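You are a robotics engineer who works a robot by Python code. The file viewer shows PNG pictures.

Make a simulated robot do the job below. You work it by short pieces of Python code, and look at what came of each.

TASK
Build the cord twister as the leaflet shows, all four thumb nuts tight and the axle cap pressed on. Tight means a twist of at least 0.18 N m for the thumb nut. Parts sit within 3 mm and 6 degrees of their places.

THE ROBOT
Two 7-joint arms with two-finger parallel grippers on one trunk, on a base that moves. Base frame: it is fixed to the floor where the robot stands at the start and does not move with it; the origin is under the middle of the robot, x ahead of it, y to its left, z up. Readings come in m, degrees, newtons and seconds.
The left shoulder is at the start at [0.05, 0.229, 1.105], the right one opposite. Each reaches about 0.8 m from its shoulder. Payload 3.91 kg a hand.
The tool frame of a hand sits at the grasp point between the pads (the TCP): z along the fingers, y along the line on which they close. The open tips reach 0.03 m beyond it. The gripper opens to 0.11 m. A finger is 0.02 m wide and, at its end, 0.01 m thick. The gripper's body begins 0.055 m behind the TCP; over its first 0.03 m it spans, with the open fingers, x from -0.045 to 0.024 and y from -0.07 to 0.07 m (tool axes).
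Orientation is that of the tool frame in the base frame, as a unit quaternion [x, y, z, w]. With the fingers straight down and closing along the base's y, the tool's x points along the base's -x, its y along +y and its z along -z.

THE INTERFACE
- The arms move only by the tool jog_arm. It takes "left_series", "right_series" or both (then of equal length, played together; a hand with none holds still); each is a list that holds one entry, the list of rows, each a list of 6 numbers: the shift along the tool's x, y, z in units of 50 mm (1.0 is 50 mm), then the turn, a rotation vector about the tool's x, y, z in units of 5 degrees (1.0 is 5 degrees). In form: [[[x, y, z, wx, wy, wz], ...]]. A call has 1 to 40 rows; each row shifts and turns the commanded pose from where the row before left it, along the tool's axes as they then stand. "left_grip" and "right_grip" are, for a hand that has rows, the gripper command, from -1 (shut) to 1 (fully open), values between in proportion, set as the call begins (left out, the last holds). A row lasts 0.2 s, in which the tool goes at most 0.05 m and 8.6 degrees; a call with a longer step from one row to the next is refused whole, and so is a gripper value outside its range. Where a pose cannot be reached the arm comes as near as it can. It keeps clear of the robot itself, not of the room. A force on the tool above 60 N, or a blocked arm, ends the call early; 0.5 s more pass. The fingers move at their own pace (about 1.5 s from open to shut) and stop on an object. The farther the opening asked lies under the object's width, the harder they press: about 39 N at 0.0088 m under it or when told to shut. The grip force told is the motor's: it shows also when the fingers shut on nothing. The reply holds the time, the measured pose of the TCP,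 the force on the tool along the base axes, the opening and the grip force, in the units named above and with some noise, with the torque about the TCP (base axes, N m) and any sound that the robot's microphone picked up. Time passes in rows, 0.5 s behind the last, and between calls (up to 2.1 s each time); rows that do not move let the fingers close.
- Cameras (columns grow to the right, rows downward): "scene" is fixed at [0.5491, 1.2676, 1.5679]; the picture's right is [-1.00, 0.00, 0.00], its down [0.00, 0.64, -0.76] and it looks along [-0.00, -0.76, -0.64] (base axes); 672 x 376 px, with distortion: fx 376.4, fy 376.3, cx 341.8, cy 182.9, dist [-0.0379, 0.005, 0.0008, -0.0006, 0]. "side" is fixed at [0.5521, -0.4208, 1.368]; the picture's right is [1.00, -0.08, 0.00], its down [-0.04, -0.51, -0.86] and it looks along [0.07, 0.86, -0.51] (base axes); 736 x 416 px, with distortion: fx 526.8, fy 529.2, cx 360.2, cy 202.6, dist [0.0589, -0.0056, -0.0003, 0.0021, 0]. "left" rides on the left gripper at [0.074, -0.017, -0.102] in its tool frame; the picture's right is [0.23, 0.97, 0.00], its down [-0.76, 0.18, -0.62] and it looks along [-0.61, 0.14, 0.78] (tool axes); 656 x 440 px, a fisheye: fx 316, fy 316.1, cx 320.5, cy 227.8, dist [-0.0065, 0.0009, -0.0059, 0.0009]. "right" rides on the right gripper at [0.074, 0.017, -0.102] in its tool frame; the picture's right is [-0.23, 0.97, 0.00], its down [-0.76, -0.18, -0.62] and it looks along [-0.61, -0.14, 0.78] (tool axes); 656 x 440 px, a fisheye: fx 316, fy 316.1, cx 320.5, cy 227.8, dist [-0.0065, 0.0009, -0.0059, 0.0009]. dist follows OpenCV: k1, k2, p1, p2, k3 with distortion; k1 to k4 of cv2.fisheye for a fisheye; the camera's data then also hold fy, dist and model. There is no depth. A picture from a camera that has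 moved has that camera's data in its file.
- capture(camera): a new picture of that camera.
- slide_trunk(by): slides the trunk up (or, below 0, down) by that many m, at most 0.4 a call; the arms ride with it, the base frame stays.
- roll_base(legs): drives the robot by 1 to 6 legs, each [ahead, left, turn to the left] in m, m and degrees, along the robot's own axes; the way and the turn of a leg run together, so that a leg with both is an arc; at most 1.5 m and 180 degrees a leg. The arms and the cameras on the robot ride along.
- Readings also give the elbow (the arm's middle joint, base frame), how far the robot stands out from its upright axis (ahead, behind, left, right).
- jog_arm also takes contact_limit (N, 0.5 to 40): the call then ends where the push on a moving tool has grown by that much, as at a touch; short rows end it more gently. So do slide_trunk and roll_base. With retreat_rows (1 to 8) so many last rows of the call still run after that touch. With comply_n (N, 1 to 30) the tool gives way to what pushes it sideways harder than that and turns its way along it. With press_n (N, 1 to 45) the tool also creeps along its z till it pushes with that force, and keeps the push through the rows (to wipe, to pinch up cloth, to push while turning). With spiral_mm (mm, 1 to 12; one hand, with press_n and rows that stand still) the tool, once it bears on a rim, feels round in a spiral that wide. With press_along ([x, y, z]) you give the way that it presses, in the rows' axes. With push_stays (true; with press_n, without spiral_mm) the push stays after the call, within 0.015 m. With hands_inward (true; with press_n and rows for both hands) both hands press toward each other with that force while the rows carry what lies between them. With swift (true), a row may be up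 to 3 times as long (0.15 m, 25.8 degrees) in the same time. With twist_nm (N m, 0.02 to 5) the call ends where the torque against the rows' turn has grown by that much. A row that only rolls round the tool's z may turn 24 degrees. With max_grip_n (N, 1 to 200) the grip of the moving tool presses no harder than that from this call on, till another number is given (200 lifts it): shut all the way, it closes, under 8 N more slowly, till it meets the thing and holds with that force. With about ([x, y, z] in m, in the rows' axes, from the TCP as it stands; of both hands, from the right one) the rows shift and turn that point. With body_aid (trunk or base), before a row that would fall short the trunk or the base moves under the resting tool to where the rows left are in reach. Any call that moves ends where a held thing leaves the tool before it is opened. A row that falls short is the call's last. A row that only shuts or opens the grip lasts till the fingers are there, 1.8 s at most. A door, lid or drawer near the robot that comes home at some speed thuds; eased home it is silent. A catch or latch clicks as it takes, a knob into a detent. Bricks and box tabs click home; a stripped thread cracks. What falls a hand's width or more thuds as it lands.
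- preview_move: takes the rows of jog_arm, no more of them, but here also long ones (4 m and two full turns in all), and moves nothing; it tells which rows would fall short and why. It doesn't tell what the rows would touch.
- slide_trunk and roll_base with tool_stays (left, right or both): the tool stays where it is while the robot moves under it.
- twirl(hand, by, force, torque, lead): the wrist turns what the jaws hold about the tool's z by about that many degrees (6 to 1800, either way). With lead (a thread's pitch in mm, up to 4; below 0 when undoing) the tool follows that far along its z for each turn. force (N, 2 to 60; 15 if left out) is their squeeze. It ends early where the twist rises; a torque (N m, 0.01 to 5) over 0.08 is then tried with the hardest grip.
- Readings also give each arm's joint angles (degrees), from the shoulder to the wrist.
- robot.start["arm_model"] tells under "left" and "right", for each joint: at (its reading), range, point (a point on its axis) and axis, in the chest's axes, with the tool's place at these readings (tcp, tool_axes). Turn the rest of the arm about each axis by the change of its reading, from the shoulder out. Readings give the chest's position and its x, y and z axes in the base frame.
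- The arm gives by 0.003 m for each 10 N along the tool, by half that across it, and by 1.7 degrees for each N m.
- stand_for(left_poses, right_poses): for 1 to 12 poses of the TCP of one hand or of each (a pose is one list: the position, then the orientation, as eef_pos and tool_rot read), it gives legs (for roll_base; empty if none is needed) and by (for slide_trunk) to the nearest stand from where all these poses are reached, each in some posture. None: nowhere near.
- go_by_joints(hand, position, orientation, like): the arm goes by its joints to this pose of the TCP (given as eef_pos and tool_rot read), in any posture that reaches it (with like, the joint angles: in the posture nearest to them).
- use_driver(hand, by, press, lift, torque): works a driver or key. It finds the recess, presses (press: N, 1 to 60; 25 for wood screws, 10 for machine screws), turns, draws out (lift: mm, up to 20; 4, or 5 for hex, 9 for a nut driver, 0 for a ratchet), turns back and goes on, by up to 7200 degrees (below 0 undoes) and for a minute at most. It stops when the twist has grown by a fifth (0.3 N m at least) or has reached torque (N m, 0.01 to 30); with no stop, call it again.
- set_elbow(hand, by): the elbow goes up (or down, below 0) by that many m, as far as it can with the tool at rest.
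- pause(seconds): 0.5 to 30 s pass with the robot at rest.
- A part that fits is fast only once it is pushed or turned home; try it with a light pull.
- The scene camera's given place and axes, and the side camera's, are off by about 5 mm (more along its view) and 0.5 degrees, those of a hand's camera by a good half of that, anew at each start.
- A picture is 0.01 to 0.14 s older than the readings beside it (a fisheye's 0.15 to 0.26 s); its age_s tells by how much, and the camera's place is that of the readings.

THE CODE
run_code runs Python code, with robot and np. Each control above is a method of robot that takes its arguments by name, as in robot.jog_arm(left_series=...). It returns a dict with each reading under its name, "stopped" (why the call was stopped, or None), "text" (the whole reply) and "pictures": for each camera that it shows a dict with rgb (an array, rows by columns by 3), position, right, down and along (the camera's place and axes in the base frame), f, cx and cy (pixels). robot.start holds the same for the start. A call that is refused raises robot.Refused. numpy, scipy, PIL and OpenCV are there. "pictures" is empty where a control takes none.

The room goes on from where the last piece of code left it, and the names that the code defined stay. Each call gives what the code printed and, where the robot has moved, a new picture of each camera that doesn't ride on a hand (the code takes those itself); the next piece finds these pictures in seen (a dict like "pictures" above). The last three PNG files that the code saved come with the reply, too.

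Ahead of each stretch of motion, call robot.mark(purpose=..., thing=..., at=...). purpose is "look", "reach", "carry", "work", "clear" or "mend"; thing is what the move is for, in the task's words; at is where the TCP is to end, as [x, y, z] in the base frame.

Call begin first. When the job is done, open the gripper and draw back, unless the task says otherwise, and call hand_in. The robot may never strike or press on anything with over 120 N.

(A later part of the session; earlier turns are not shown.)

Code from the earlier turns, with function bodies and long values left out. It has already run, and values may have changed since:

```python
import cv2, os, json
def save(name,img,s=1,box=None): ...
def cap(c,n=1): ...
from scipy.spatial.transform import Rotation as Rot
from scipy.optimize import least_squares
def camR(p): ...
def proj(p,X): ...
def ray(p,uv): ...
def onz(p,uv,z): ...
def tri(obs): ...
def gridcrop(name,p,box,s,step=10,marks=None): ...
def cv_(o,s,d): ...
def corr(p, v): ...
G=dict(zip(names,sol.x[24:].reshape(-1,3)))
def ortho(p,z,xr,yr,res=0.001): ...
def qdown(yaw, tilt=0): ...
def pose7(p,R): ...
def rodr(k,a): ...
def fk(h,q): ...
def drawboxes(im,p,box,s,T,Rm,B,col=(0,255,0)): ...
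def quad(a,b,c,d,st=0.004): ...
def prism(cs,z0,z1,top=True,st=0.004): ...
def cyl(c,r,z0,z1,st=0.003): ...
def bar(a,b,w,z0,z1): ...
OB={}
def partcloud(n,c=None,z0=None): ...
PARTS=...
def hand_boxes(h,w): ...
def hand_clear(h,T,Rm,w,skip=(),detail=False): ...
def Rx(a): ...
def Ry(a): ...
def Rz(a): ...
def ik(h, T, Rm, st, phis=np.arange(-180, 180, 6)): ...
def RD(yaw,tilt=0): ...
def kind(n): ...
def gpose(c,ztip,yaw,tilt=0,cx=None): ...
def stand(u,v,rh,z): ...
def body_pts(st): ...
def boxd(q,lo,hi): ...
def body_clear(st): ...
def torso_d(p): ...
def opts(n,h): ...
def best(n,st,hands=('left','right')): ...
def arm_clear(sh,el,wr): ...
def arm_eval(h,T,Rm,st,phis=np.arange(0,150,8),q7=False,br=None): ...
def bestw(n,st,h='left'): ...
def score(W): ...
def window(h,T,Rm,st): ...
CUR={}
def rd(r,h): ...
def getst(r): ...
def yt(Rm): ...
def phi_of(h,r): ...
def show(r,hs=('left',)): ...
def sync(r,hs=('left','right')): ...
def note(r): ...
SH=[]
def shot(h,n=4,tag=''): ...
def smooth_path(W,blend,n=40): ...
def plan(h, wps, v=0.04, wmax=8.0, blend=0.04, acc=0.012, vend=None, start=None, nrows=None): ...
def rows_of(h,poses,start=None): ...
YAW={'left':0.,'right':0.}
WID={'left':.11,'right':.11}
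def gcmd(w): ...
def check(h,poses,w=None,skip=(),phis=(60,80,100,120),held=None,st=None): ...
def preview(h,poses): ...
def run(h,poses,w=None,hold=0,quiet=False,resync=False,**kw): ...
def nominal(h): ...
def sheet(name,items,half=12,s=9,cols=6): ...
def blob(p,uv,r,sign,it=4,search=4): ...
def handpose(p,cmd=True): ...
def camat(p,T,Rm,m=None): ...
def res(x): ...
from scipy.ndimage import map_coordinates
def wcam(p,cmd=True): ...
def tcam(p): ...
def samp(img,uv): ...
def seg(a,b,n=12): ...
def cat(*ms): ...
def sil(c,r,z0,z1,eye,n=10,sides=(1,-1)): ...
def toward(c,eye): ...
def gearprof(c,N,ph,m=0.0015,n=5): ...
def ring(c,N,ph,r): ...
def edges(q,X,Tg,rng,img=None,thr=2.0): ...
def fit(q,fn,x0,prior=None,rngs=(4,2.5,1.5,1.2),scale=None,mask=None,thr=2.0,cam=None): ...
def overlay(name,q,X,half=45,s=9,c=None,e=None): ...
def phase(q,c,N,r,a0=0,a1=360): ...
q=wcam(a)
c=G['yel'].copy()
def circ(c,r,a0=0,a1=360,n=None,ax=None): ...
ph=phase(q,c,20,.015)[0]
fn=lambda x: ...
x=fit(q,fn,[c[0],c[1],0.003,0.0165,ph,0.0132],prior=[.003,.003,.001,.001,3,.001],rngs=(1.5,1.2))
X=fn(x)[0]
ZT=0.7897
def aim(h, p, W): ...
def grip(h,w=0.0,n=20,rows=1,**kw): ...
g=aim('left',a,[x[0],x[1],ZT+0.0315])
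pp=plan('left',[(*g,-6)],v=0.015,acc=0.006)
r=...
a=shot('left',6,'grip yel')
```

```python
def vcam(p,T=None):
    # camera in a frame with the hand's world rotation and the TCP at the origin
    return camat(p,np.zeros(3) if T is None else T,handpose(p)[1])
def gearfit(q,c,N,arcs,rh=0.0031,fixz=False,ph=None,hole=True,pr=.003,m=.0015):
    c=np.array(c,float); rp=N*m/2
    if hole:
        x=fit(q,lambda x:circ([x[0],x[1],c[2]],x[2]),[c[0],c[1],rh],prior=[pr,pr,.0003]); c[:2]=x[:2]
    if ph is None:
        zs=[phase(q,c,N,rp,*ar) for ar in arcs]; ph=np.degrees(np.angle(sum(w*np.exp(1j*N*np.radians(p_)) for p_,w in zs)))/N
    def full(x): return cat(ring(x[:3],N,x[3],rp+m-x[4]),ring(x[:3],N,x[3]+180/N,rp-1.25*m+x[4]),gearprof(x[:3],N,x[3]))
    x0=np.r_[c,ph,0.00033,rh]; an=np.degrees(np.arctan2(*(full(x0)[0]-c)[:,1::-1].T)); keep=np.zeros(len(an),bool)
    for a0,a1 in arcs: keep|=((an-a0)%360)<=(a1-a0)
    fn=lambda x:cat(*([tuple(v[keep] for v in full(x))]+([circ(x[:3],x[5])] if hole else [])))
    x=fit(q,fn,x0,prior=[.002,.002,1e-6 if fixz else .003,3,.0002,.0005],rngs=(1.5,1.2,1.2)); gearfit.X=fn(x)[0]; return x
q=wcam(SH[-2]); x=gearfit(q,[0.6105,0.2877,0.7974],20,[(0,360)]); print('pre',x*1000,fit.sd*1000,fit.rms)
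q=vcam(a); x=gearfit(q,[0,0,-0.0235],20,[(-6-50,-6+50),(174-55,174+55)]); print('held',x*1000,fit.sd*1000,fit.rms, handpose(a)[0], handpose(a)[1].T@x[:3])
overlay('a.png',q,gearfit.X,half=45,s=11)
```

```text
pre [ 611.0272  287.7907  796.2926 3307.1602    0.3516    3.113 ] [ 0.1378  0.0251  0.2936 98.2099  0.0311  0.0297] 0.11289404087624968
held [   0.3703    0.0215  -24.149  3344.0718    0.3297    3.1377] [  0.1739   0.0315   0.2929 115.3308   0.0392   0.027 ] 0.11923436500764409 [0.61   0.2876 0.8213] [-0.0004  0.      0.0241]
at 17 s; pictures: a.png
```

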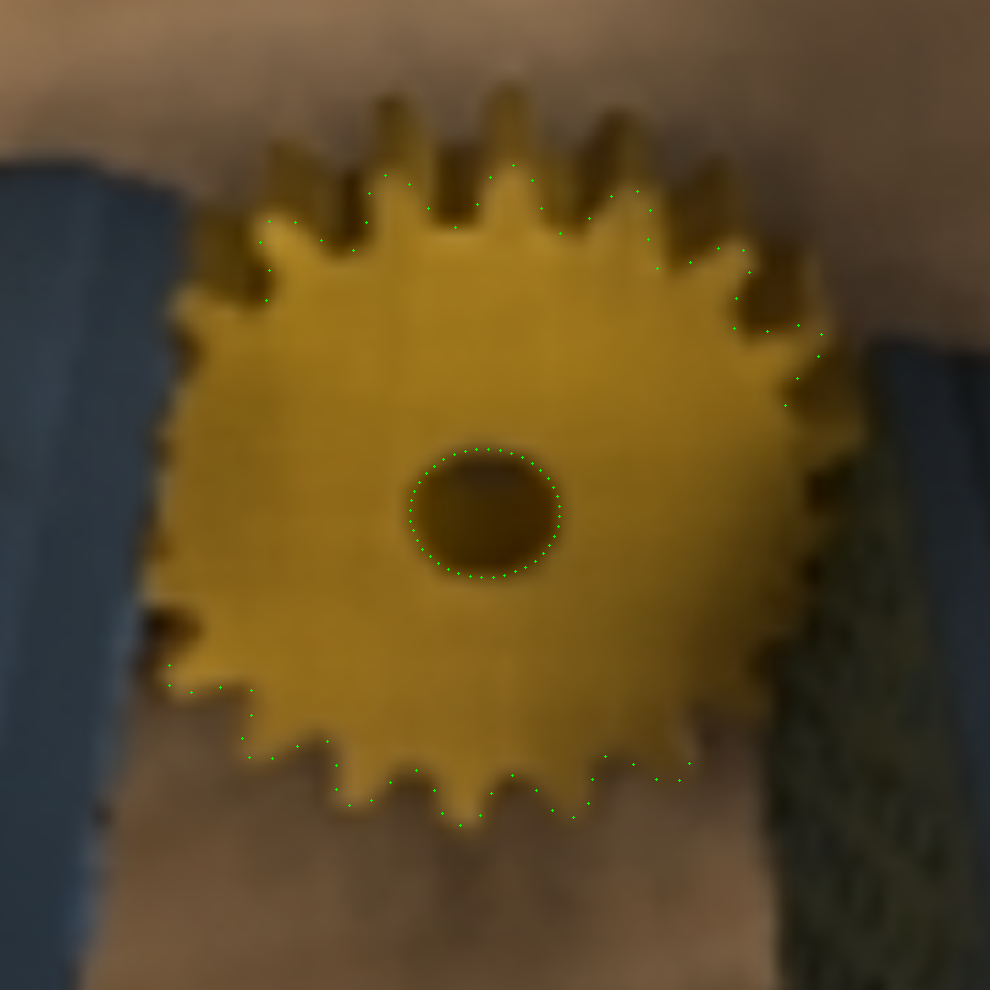

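```python
ZP=0.8076
def rebuild():
    for n in PARTS:
        if n in OB and n not in DONE: OB[n]=partcloud(n)
    for i in range(1,6): OB['rod%d'%i]=cyl(G['rod%d'%i],0.009 if i<5 else 0.0065,0.82,G['rod%d'%i][2]+0.001)
    bcc=(G['Ab']+G['Cb'])/2; OB['base']=prism([bcc+(G[k+'b']-bcc)*1.13 for k in 'ABCD'],ZT,ZP)
    for k in ['A','B','C','D','H1','H2','H3','H4','M','X','I']: OB['pin'+k]=cyl(G[k+'t'],0.003,ZP,G[k+'t'][2])
DONE=set(); rebuild()
def blend(h,p,k=0.6):
    T,Rm=handpose(p,False); T0,R0_=CUR[h]
    CUR[h]=(T0+k*(T-T0),R0_@Rot.from_rotvec(k*Rot.from_matrix(R0_.T@Rm).as_rotvec()).as_matrix())
    y=yt(CUR[h][1])[0]; YAW[h]=y+360*np.round((YAW[h]-y)/360)
def look(tag,h='left',n=5,k=0.6):
    p=shot(h,n,tag); blend(h,p,k); p['cur']=(CUR[h][0].copy(),CUR[h][1].copy()); p['q']=camat(p,*CUR[h]); return p
blend('left',a)
HELD=np.array([-0.0004,0,0.0241]); del OB['yel']
T=CUR['left'][0]; c=G['It']
pp=plan('left',[(T[0],T[1],0.895,-6),(c[0]+0.01,c[1]+0.02,0.895,-18),(c[0],c[1],0.879,-18)],blend=0.035)
check('left',pp,held=cyl([0,0],.0165,.024,.032))
robot.mark(purpose='carry',thing='yellow gear',at=[c[0],c[1],0.84])
r=run('left',pp,hold=1)
a=look('hover I'); save('a.png',a['rgb'],2)
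PINS=['A','B','C','D','H1','H2','H3','H4','M','X','I']
X=np.vstack([np.vstack([circ(G[k+'t'],.0028,n=12)[0],circ(np.r_[G[k+'t'][:2],ZP],.003,n=12)[0]]) for k in PINS])
overlay('b.png',a['q'],X,half=(140,110),s=5,c=(340,125))
```

```text
rows 10 hand [(0.0115, 'rod3', 0), (0.0115, 'rod3', 1), (0.0133, 'pinH3', 9)] arm {60: 0.06, 80: 0.06, 100: 0.06, 120: 0.057}
  held [20 25 31 41 38 32 27 22 15 12]
t19.1 l [0.5084 0.1406 0.8796] ytr [-17.9  -0.2   0.1] err [0.5 0.1 0.6] F [0.6, -0.3, 0.2] M [0.0, 0.02, 0.0] w 0.0276 18.8 q [74.5, 22.1, -107.3, 102.3, 70.2, -71.3, 67.8] phi 86.0 stop: None
   >> left joints allow a turn about the tool's z of: [240.0, -110.0]
at 19 s; pictures: scene, side, a.png, b.png
```

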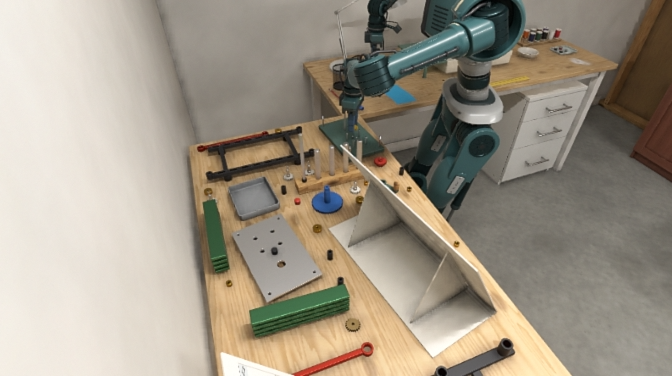

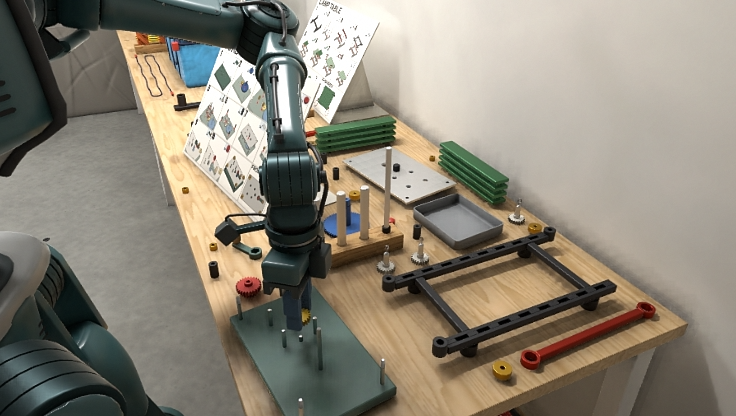

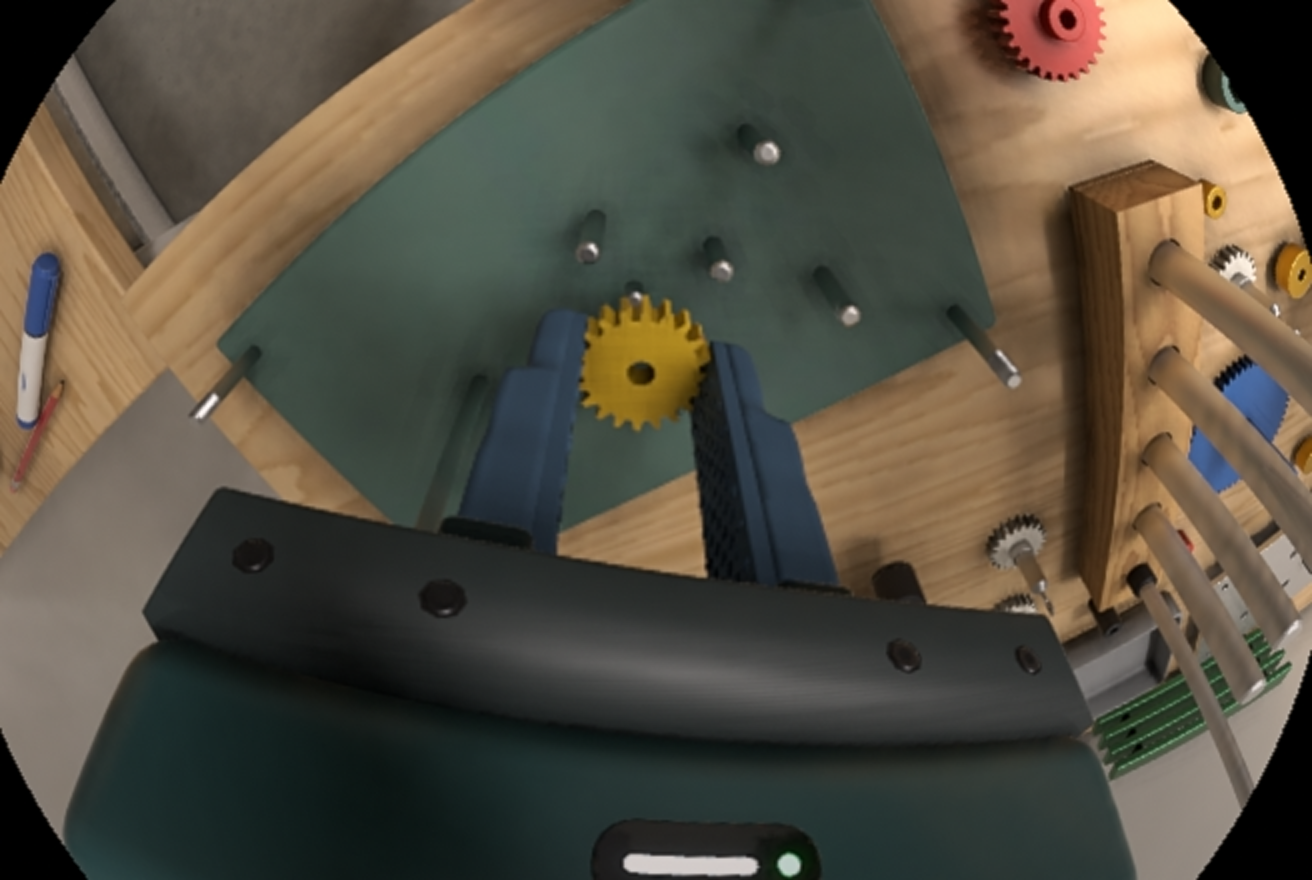

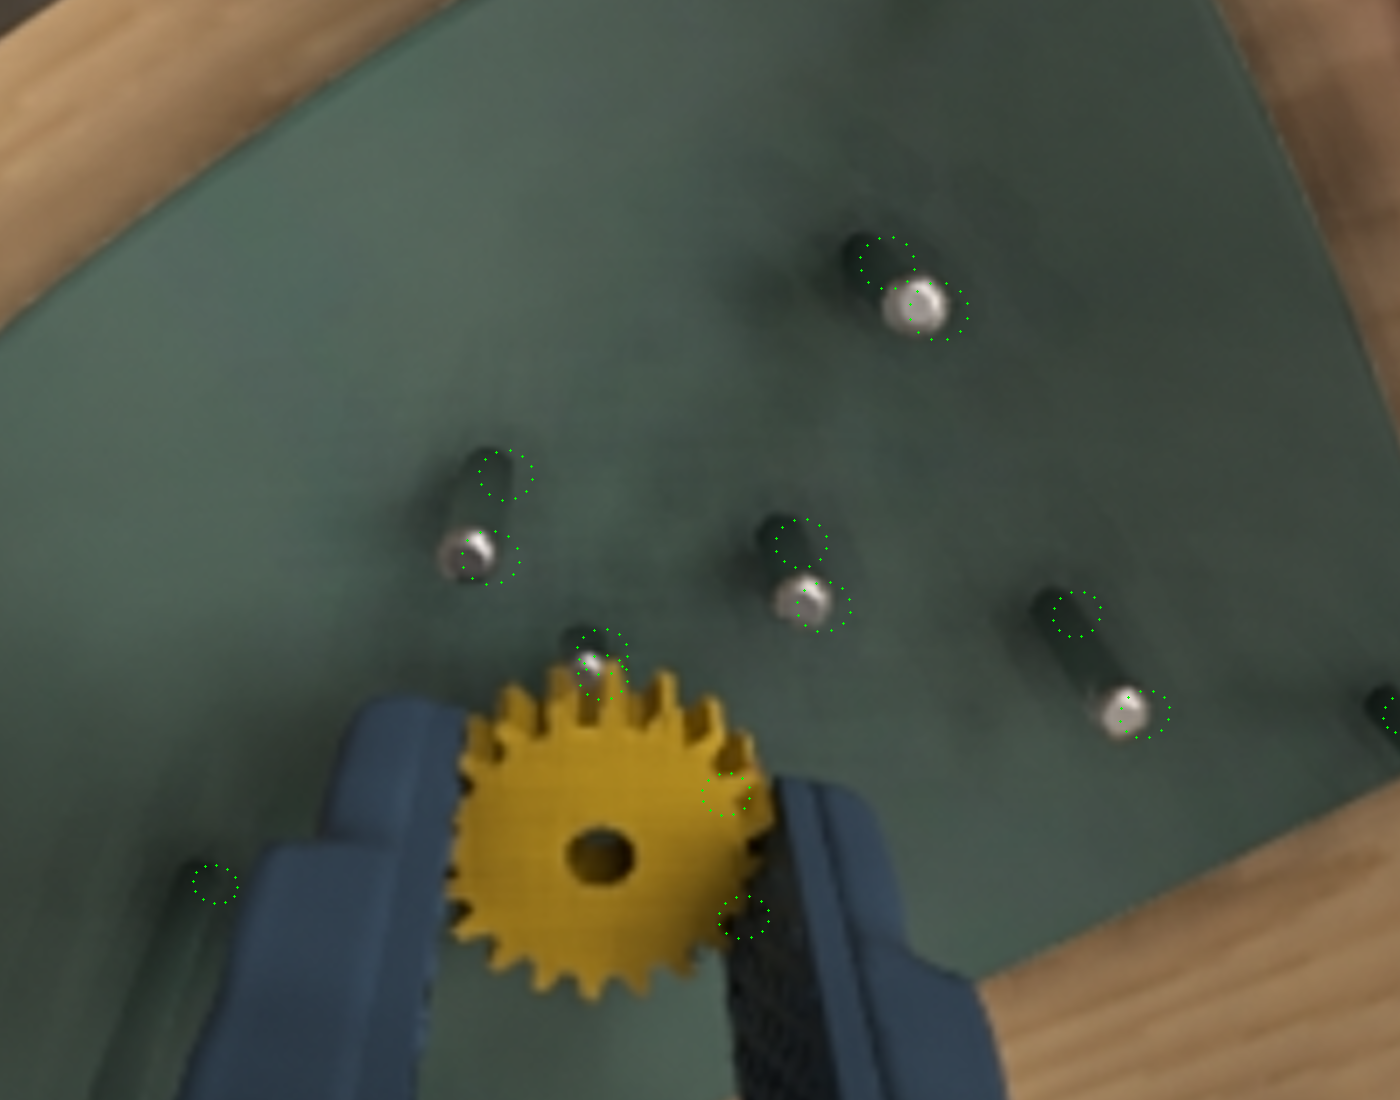

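```python
SHP=dict(rH=.0345,aI=.027,aX=.087,a0=-.0608,a1=.1508,b=.058,zH=.0275,zM=.0195,zI=.0065,zX=.071,zS=.0405,r=.003)
def pinxy(k,s=None):
    s=s or SHP; d=s['rH']/2**.5
    return np.array(dict(M=(0,0,s['zM']),I=(s['aI'],0,s['zI']),X=(s['aX'],0,s['zX']),H1=(-d,-d,s['zH']),H2=(-d,d,s['zH']),H3=(d,d,s['zH']),H4=(d,-d,s['zH']),A=(s['a0'],-s['b'],s['zS']),B=(s['a0'],s['b'],s['zS']),C=(s['a1'],s['b'],s['zS']),D=(s['a1'],-s['b'],s['zS']))[k])
def pw(pl,v): return np.asarray(v,float)@Rz(np.radians(pl[3])).T+pl[:3]
def pinw(pl,k,z=None,s=None):
    v=pinxy(k,s).copy()
    if z is not None: v[2]=z
    return pw(pl,v)
PL=np.array([0.4958,0.1622,ZP,-63.0])
print({k:(Rz(np.radians(63.0))@(G[k+'t']-G['Mb'])*1000).round(1).tolist() for k in PINS})
def pinmodel(pl,eye,spec,s=None):
    s=s or SHP; ms=[]
    for k,what in spec.items():
        t=pinw(pl,k,s=s); b=pinw(pl,k,0,s); an=toward(b,eye); r_=s['r']
        if 't' in what: ms.append(circ(t,r_,an+90,an+270,12))
        if 'T' in what: ms.append(circ(t,r_,0,360,24))
        if 'b' in what: ms.append(circ(b,r_,an-80,an+80,8))
        if 's' in what: ms.append(sil(b,r_,b[2]+.002,t[2]-.002,eye,8))
        if 'u' in what: ms.append(sil(b,r_,t[2]-.012,t[2]-.002,eye,6))
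        if 'l' in what: ms.append(sil(b,r_,b[2]+.002,b[2]+.03,eye,8))
    return cat(*ms)
def platefit(q,spec,pl0,free=(),rngs=(5,3,1.5,1.2),extra=None,pr=(.003,.003,.002,.5),thr=1.5):
    def fn(x):
        s=dict(SHP); s.update(dict(zip(free,x[4:]))); m=pinmodel(x[:4],q['position'],spec,s) if spec else None
        return m if extra is None else (cat(m,extra(x[:4])) if m else extra(x[:4]))
    x=fit(q,fn,np.r_[pl0,[SHP[k] for k in free]],prior=list(pr)+[.001]*len(free),rngs=rngs,thr=thr); platefit.X=fn(x)[0]
    print('plate',x[:3],round(x[3],2),{k:round(v*1000,2) for k,v in zip(free,x[4:])},'sd',(fit.sd[:3]*1000).round(2),round(fit.sd[3],2),'rms',round(fit.rms,2),fit.n); return x
q=a['q']; spec=dict(H1='Tbs',H2='Tbs',H4='Tbs',M='Tbs',B='tbs',D='tbs',I='b',X='bl')
x=platefit(q,spec,PL,free=('aI','aX','a0','a1','b','zH','zM','zS','r'),rngs=(2.5,1.5,1.2))
save('a.png',np.vstack([overlay(None,q,platefit.X,half=(115,65),s=6.5,c=(400,135)),overlay(None,q,platefit.X,half=(115,45),s=6.5,c=(200,195))]))
```

```text
{'A': [-60.3, -57.5, 41.4], 'B': [-60.6, 58.2, 41.5], 'C': [149.3, 58.4, 40.8], 'D': [150.2, -57.1, 41.1], 'H1': [-24.6, -24.3, 28.5], 'H2': [-25.3, 24.3, 28.1], 'H3': [23.5, 24.5, 28.5], 'H4': [24.1, -24.4, 28.1], 'M': [-0.3, 0.1, 20.4], 'X': [86.3, 0.4, 71.8], 'I': [26.5, 0.0, 7.6]}
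plate [0.4955 0.1622 0.8056] -62.83 {'aI': np.float64(26.91), 'aX': np.float64(87.15), 'a0': np.float64(-60.14), 'a1': np.float64(150.18), 'b': np.float64(58.14), 'zH': np.float64(29.67), 'zM': np.float64(21.48), 'zS': np.float64(42.23), 'r': np.float64(2.84)} sd [0.05 0.03 0.19] 0.04 rms 0.2 279
at 19 s; pictures: a.png
```

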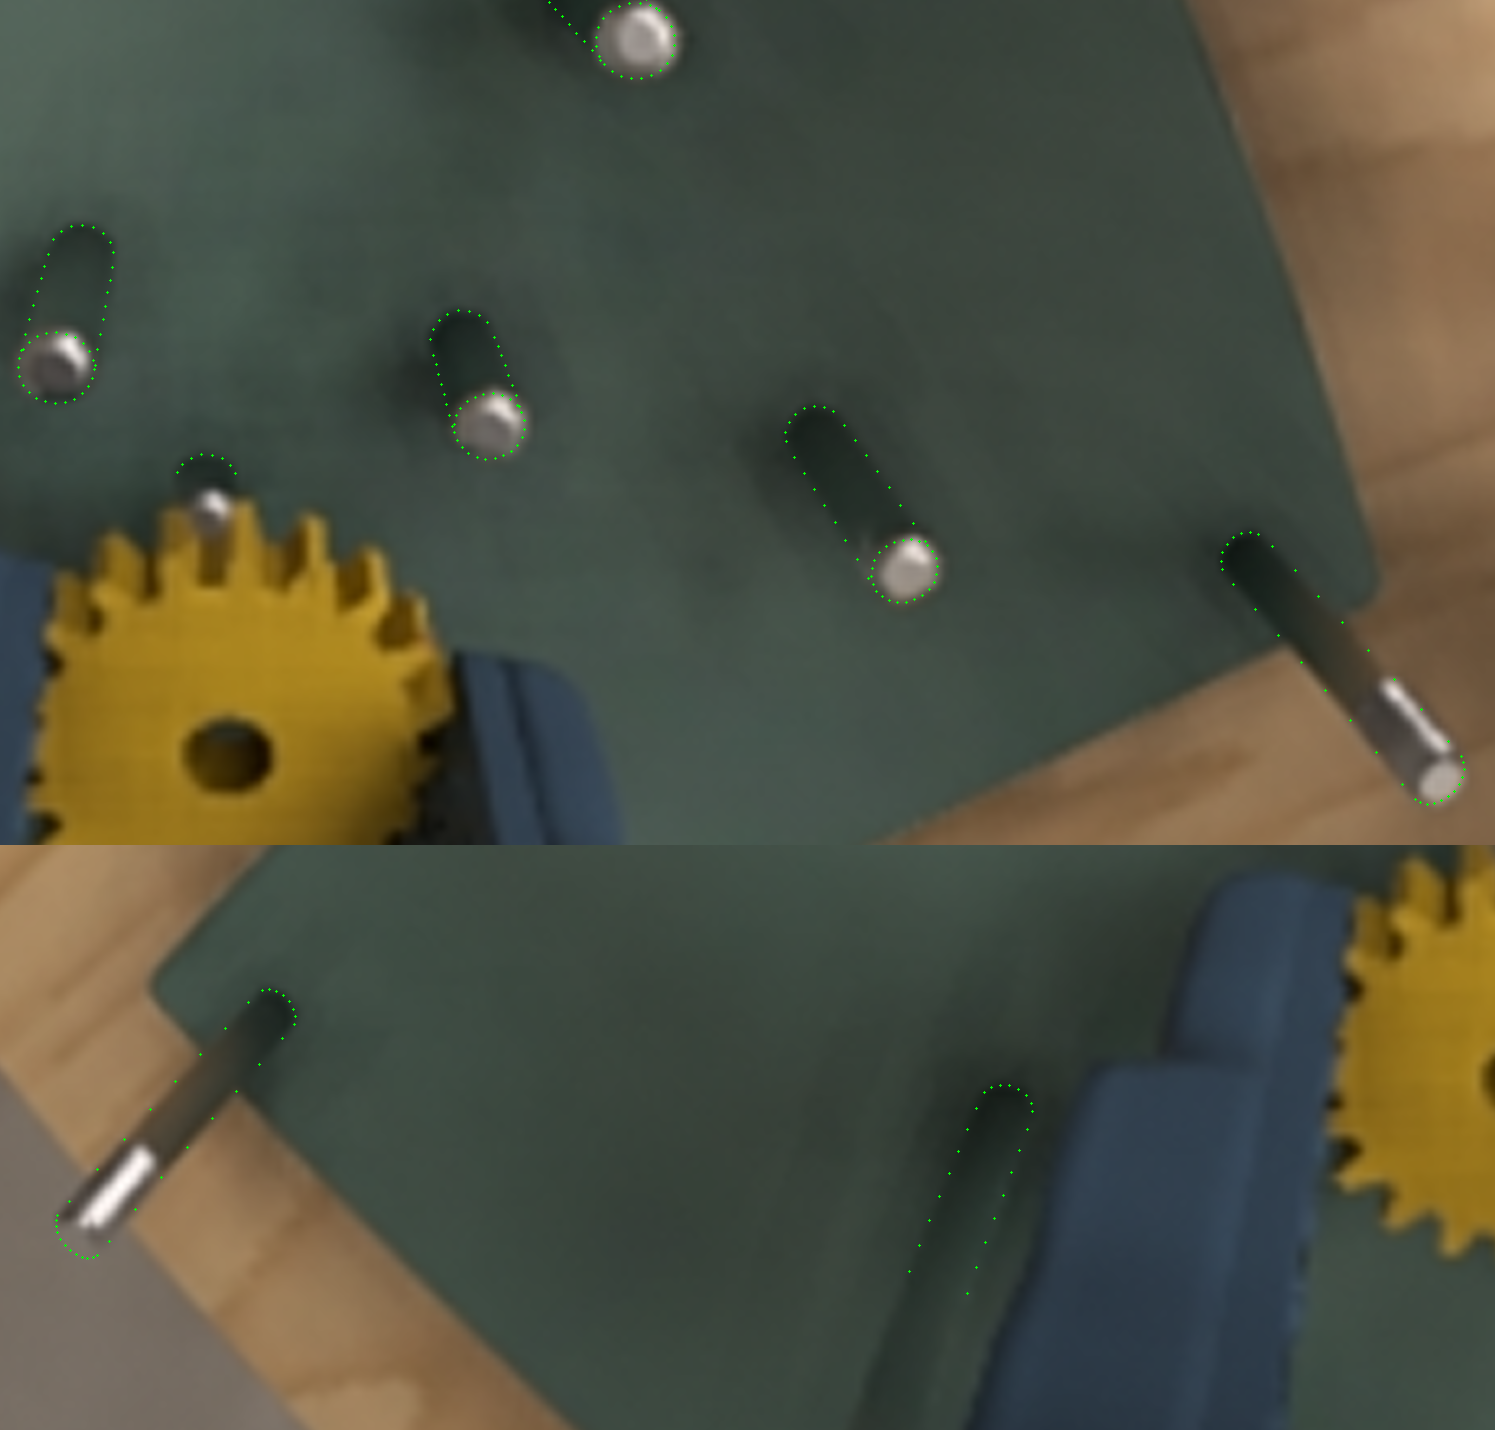

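```python
SHP.update(aI=.027,aX=.087,a0=-.060,a1=.150,b=.058,zH=.0296,zM=.0215,zI=.008,zX=.073,zS=.0422,r=.00285)
PL=platefit(q,spec,x[:4],rngs=(1.5,1.2)); ZP=PL[2]
def over(h,W,yaw,held,tilt=0):
    # TCP such that the held point (tool frame) is at W
    return np.r_[np.asarray(W)-RD(yaw,tilt)@held,yaw,tilt]
HB=HELD+[0,0,.008]
g=over('left',pinw(PL,'I',0.012),-18,HB); print(g,CUR['left'][0])
pp=plan('left',[g+[0,0,0.012,0,0],g],v=0.02,acc=0.008,blend=0.01); check('left',pp,skip=('pinI',))
r=run('left',pp,hold=1)
a=look('over I',k=0); q=a['q']
x=platefit(q,dict(H1='Tbs',H2='Tbs',H4='Tbs',M='Tbs',B='tbs',D='bs'),PL,rngs=(3,1.5,1.2))
gx=gearfit(q,CUR['left'][0]+CUR['left'][1]@HELD,20,[(-18-50,-18+50),(162-55,162+55)]); print(gx[:3],gx[3],CUR['left'][1].T@(gx[:3]-CUR['left'][0]),'to pin',(pinw(x,'I',0)-gx[:3])*1000)
overlay('a.png',q,np.vstack([platefit.X,gearfit.X]),half=(130,90),s=5.5,c=(380,150))
```

```text
plate [0.4955 0.1622 0.8059] -62.85 {} sd [0.03 0.02 0.07] 0.02 rms 0.21 279
[  0.5074   0.1383   0.85   -18.       0.    ] [0.5079 0.1403 0.8793]
rows 4 hand [(0.0021, 'pinH3', 2), (0.0021, 'pinH3', 3), (0.0022, 'pinH3', 1)] arm {60: 0.117, 80: 0.117, 100: 0.095, 120: 0.077}
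t20.2 l [0.5073 0.139  0.8504] ytr [-17.9  -0.2  -0. ] err [-0.1  0.7  0.4] F [-0.5, 0.3, -0.3] M [-0.02, -0.02, 0.0] w 0.0276 18.8 q [71.3, 20.7, -108.5, 98.6, 67.7, -69.0, 67.0] phi 86.0 stop: None
   >> left joints allow a turn about the tool's z of: [240.0, -150.0]
plate [0.496  0.1634 0.8052] -63.04 {} sd [0.05 0.04 0.12] 0.03 rms 0.51 154
[0.5077 0.1382 0.826 ] 9.370427227765388 [-0.0003  0.      0.024 ] to pin [  0.5365   1.1249 -20.7698]
at 20 s; pictures: scene, side, a.png
```

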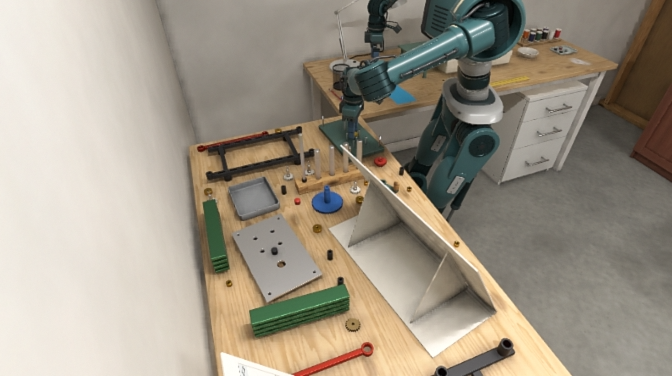

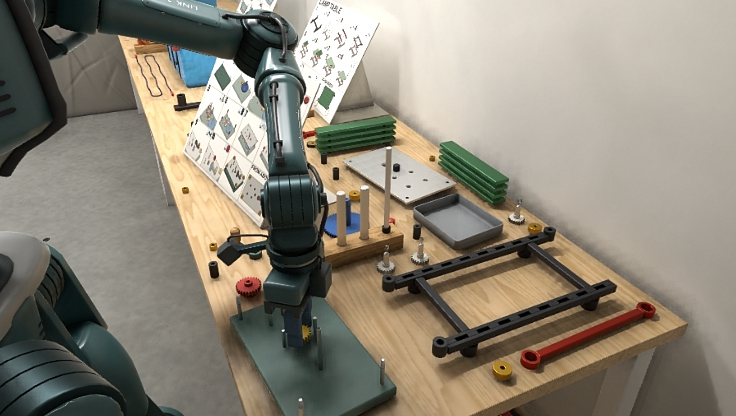

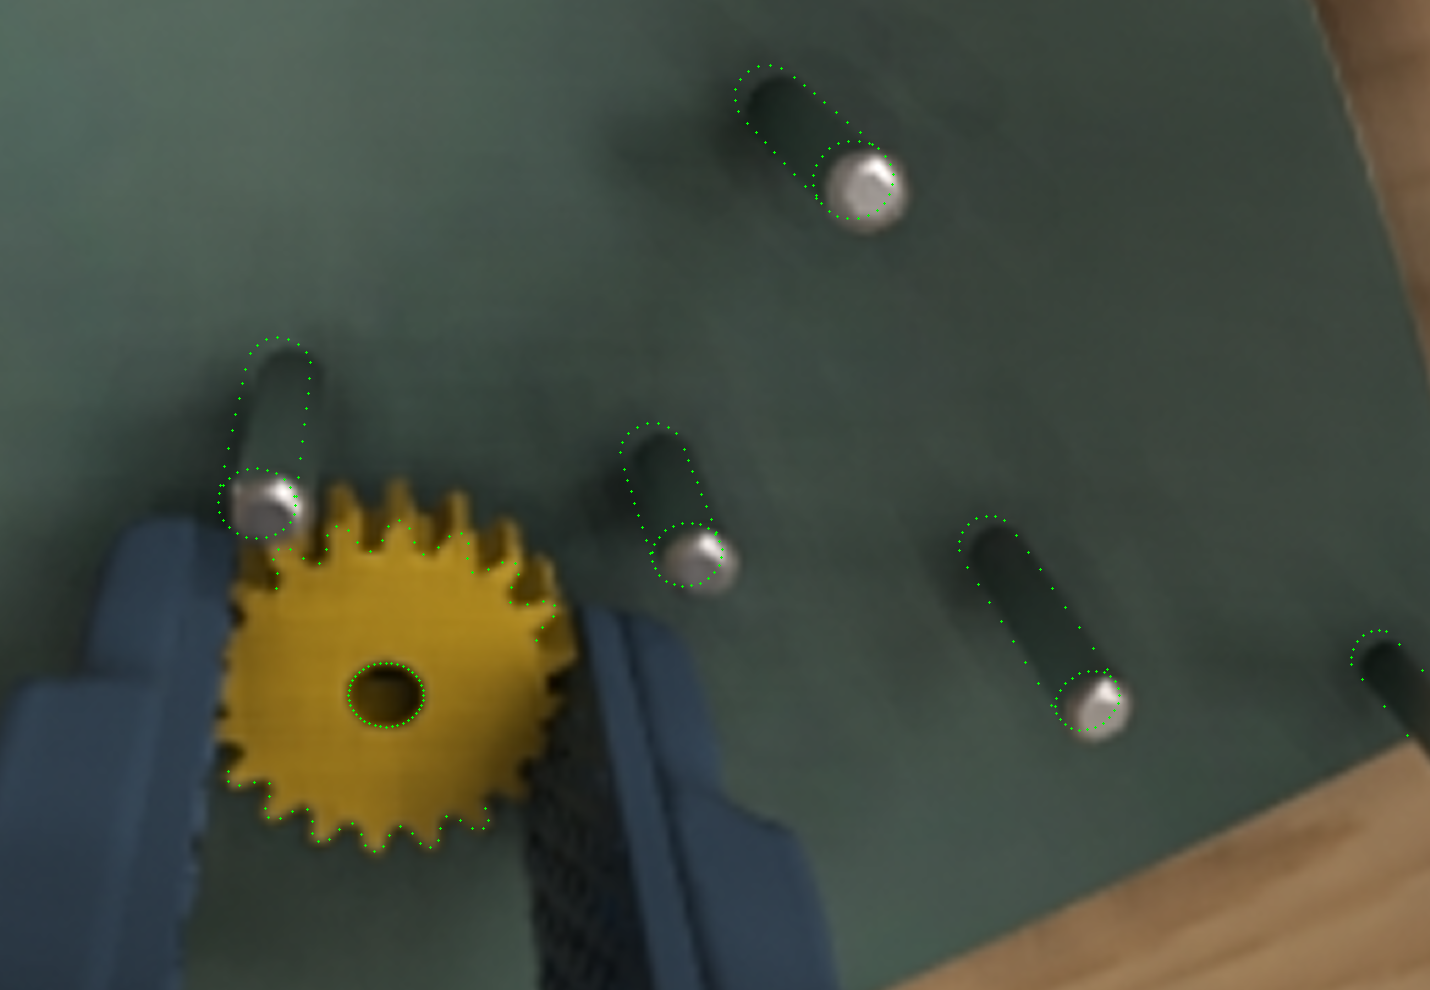

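```python
prev=a
for i in range(4):
    r=robot.capture(camera='left'); p=r['pictures']['left']; d=np.abs(p['rgb'].astype(float)-prev['f32']).mean(2)
    print(r['text'],r['taken'],p['age_s'],p['position'],d.mean(),np.percentile(d,99.5))
print(prev['position'],prev['age_s'])
a=look('over I b',k=0); q=a['q']
x=platefit(q,dict(H1='Tbs',H2='Tbs',H4='Tbs',M='Tbs',B='tbs',D='bs'),x+[0.0005,0.0008,0,0],rngs=(3,2,1.5,1.2,1.2))
print('to pin',(pinw(x,'I',0)-gx[:3])*1000)
overlay('a.png',q,np.vstack([platefit.X,gearfit.X]),half=(130,90),s=5.5,c=(380,150))
save('b.png',np.clip(np.abs(a['f32']-prev['f32'])*6,0,255).astype(np.uint8),2)
```

```text
taken  0.174 [0.4312 0.1447 0.9533] 10.052355420569159 22.73333231608073
taken  0.174 [0.4312 0.1447 0.9533] 5.7808970872916285 13.73333740234375
taken  0.174 [0.4312 0.1447 0.9533] 1.542193750434566 4.2666676839192705
taken  0.174 [0.4312 0.1447 0.9533] 5.695238365963806 13.600001017252604
[0.4312 0.1447 0.9533] 0.174
plate [0.4969 0.1644 0.8055] -62.94 {} sd [0.03 0.02 0.07] 0.02 rms 0.28 237
to pin [  1.531    2.1437 -20.5045]
at 20 s; pictures: a.png, b.png
```

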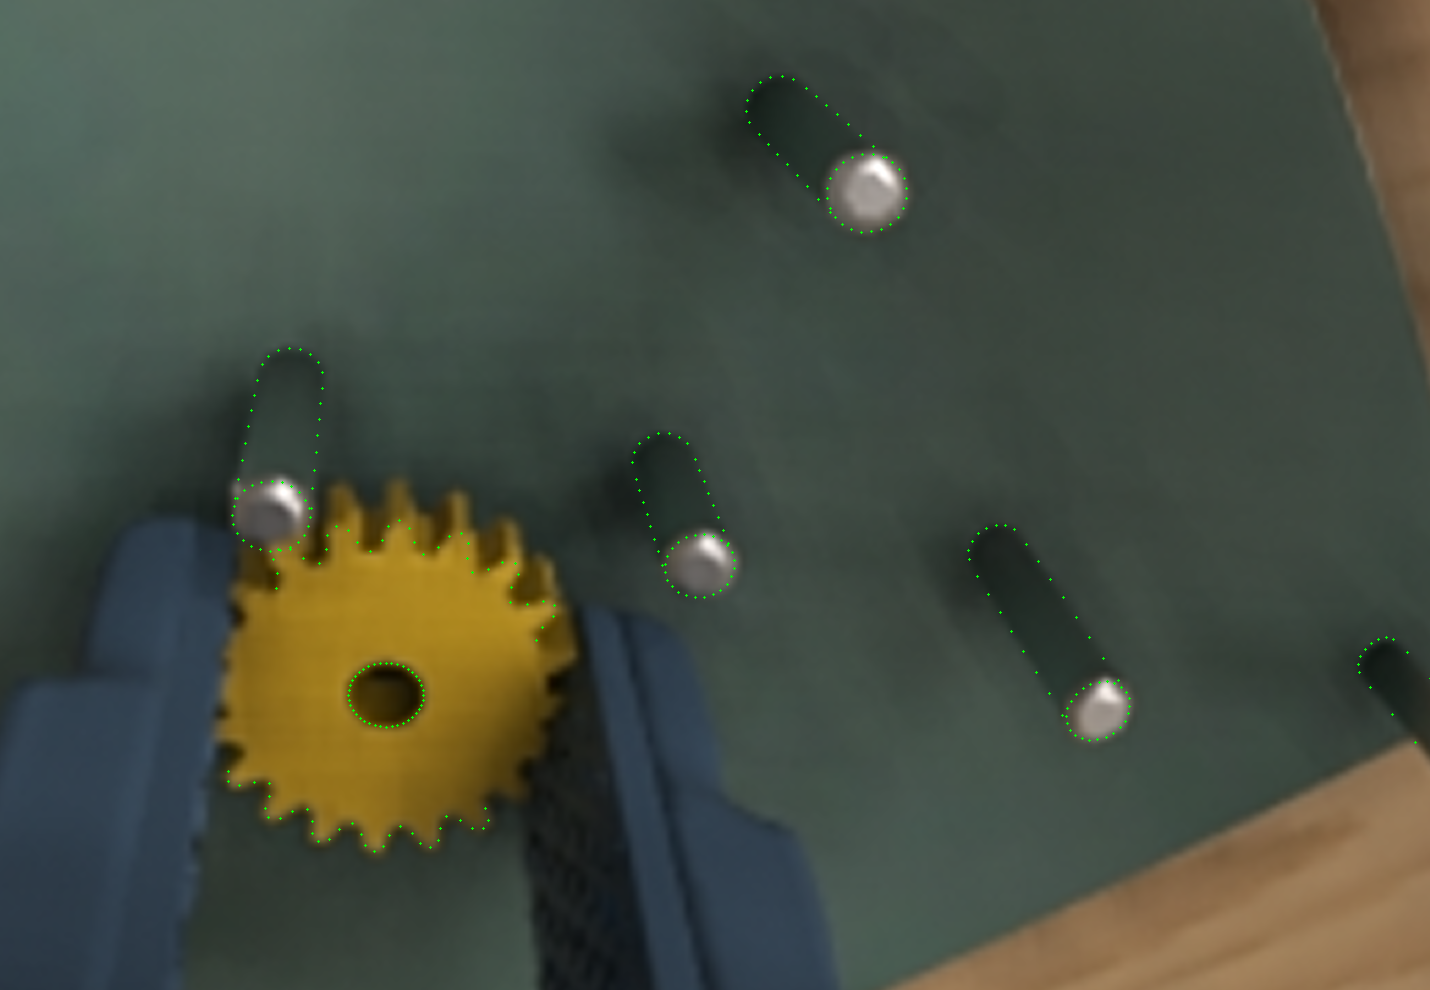

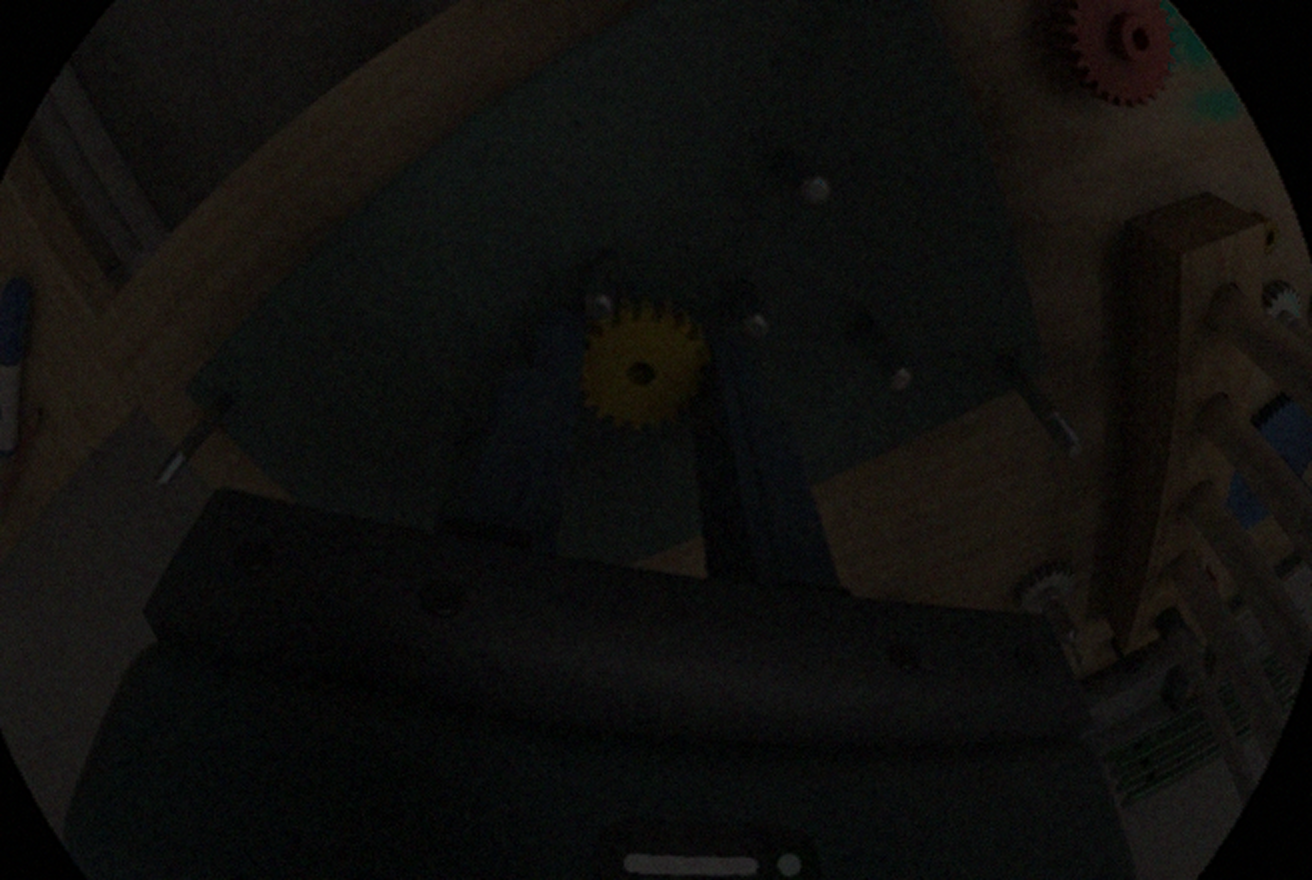

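```python
PL=x.copy()
g=over('left',pinw(PL,'I',0.0115),-18,HB); print(g-np.r_[CUR['left'][0],0,0])
r=run('left',plan('left',[g],v=0.01,acc=0.004),hold=2)
a=look('over I c',k=0); q=a['q']; SPI=dict(H1='Tbs',H2='Tbs',H4='Tbs',M='Tbs',B='tbs',D='bs')
x=platefit(q,SPI,PL,rngs=(4,3,2,1.5,1.2,1.2))
print('to pin',(pinw(x,'I',0)-CUR['left'][0]-CUR['left'][1]@HB)*1000, handpose(a,False)[0]-CUR['left'][0])
overlay('a.png',q,platefit.X,half=(130,90),s=5.5,c=(380,150))
```

```text
[  0.0014   0.0022  -0.0009 -18.       0.    ]
t21.2 l [0.5078 0.1411 0.8502] ytr [-17.9  -0.2  -0. ] err [-1.   0.6  1.1] F [0.9, 0.5, 0.1] M [-0.02, 0.0, 0.03] w 0.0276 19.0 q [71.2, 21.2, -108.5, 98.6, 67.6, -68.8, 66.6] phi 86.0 stop: None
   >> left joints allow a turn about the tool's z of: [240.0, -150.0]
plate [0.4965 0.1634 0.807 ] -62.92 {} sd [0.03 0.02 0.07] 0.02 rms 0.24 242
to pin [-0.4161 -0.9939 -9.9312] [-0.0005  0.0005  0.0006]
at 21 s; pictures: scene, side, a.png
```

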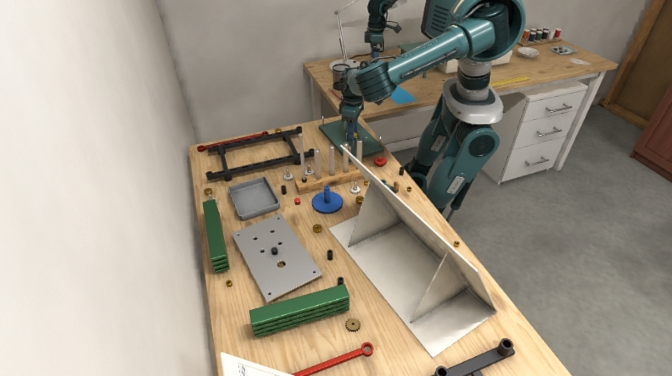

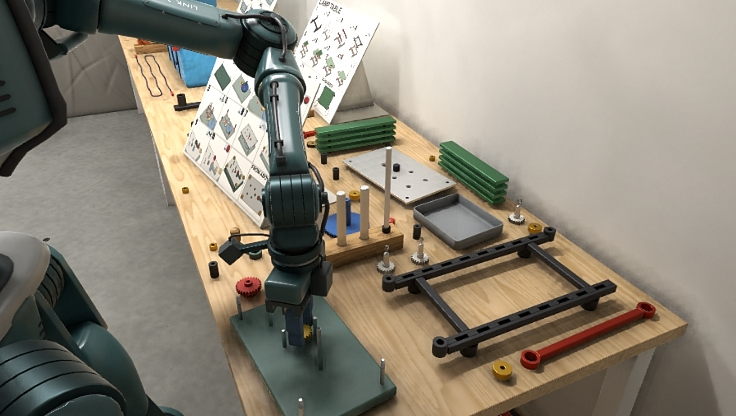

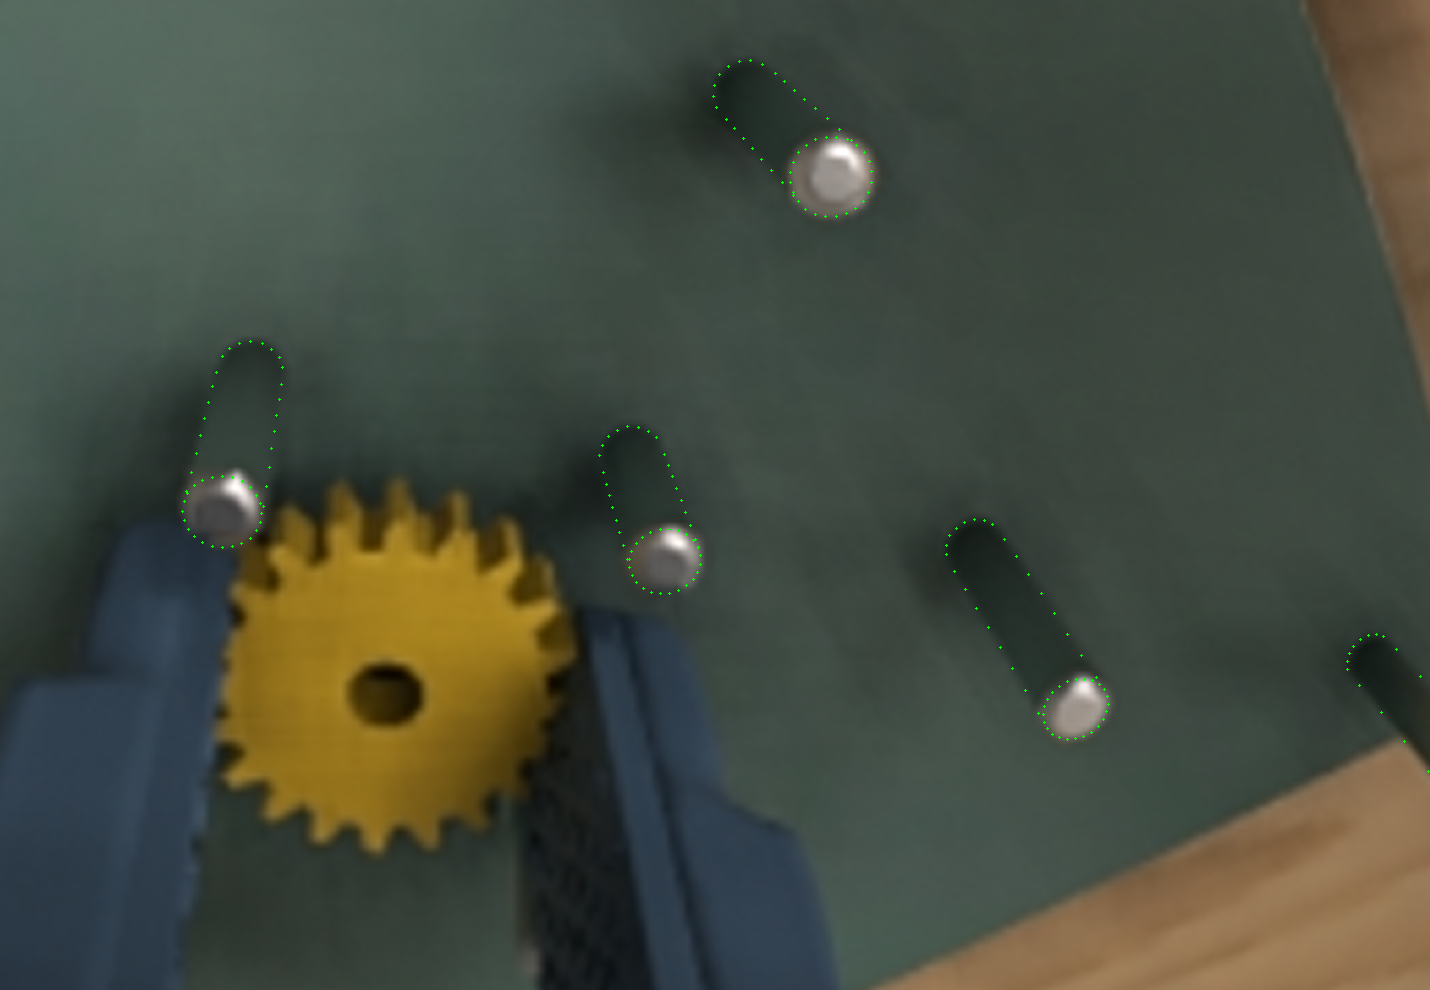

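```python
PL=x.copy()
def line(h,d,n,start=None,dyaw=0,about=None):
    T,Rm,y=(*CUR[h],YAW[h]) if start is None else start; o=[]
    for i in range(1,n+1):
        Q=Rz(np.radians(dyaw*i/n)); c=T if about is None else about
        o.append((c+Q@(T-c)+np.asarray(d)*i/n,Q@Rm,y+dyaw*i/n))
    return o
robot.mark(purpose='carry',thing='yellow gear',at=[0.5085,0.1396,0.839])
p1=line('left',[-0.0004,-0.0008,0],1); p2=line('left',[0,0,-0.0115],6,p1[-1])
z0=CUR['left'][0][2]
r=run('left',p1+p2,contact_limit=4); print(CUR['left'][0][2]-z0)
a=look('in I',k=0); q=a['q']
x=platefit(q,dict(H1='Tbs',H2='Tbs',H4='Tbs',M='Tbs',B='tbs',D='bs'),PL,rngs=(4,3,2,1.5,1.2,1.2))
gx=gearfit(q,CUR['left'][0]+CUR['left'][1]@HELD,20,[(-18-50,-18+50),(162-55,162+55)]); print(gx[:3],gx[3],CUR['left'][1].T@(gx[:3]-CUR['left'][0]),'to pin',(pinw(x,'I',0)-gx[:3])*1000)
overlay('a.png',q,platefit.X,half=(130,90),s=5.5,c=(380,150))
```

```text
t22.4 l [0.5097 0.1403 0.8476] ytr [-17.9  -0.2  -0. ] err [ 1.3  0.6 10. ] F [-1.5, 0.3, -0.5] M [0.04, 0.01, 0.02] w 0.0276 19.0 q [71.0, 20.8, -108.5, 98.2, 67.5, -68.8, 66.6] phi 86.0 stop: stopped in row 4 (left hand): the force on the tool changed by as much as was asked; the commanded pose now lies on the row's line, as far along as the tool got
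   >> left joints allow a turn about the tool's z of: [240.0, -150.0]
   >> stopped in row 4 (left hand): the force on the tool changed by as much as was asked; the commanded pose now lies on the row's line, as far along as the tool got
-0.001454636946893073
plate [0.4972 0.1649 0.8071] -62.85 {} sd [0.03 0.02 0.06] 0.02 rms 0.23 236
[0.5101 0.1402 0.8233] 9.37855076700012 [-0.0005  0.      0.0243] to pin [ -0.5953   0.7055 -16.183 ]
at 22 s; pictures: scene, side, a.png
```

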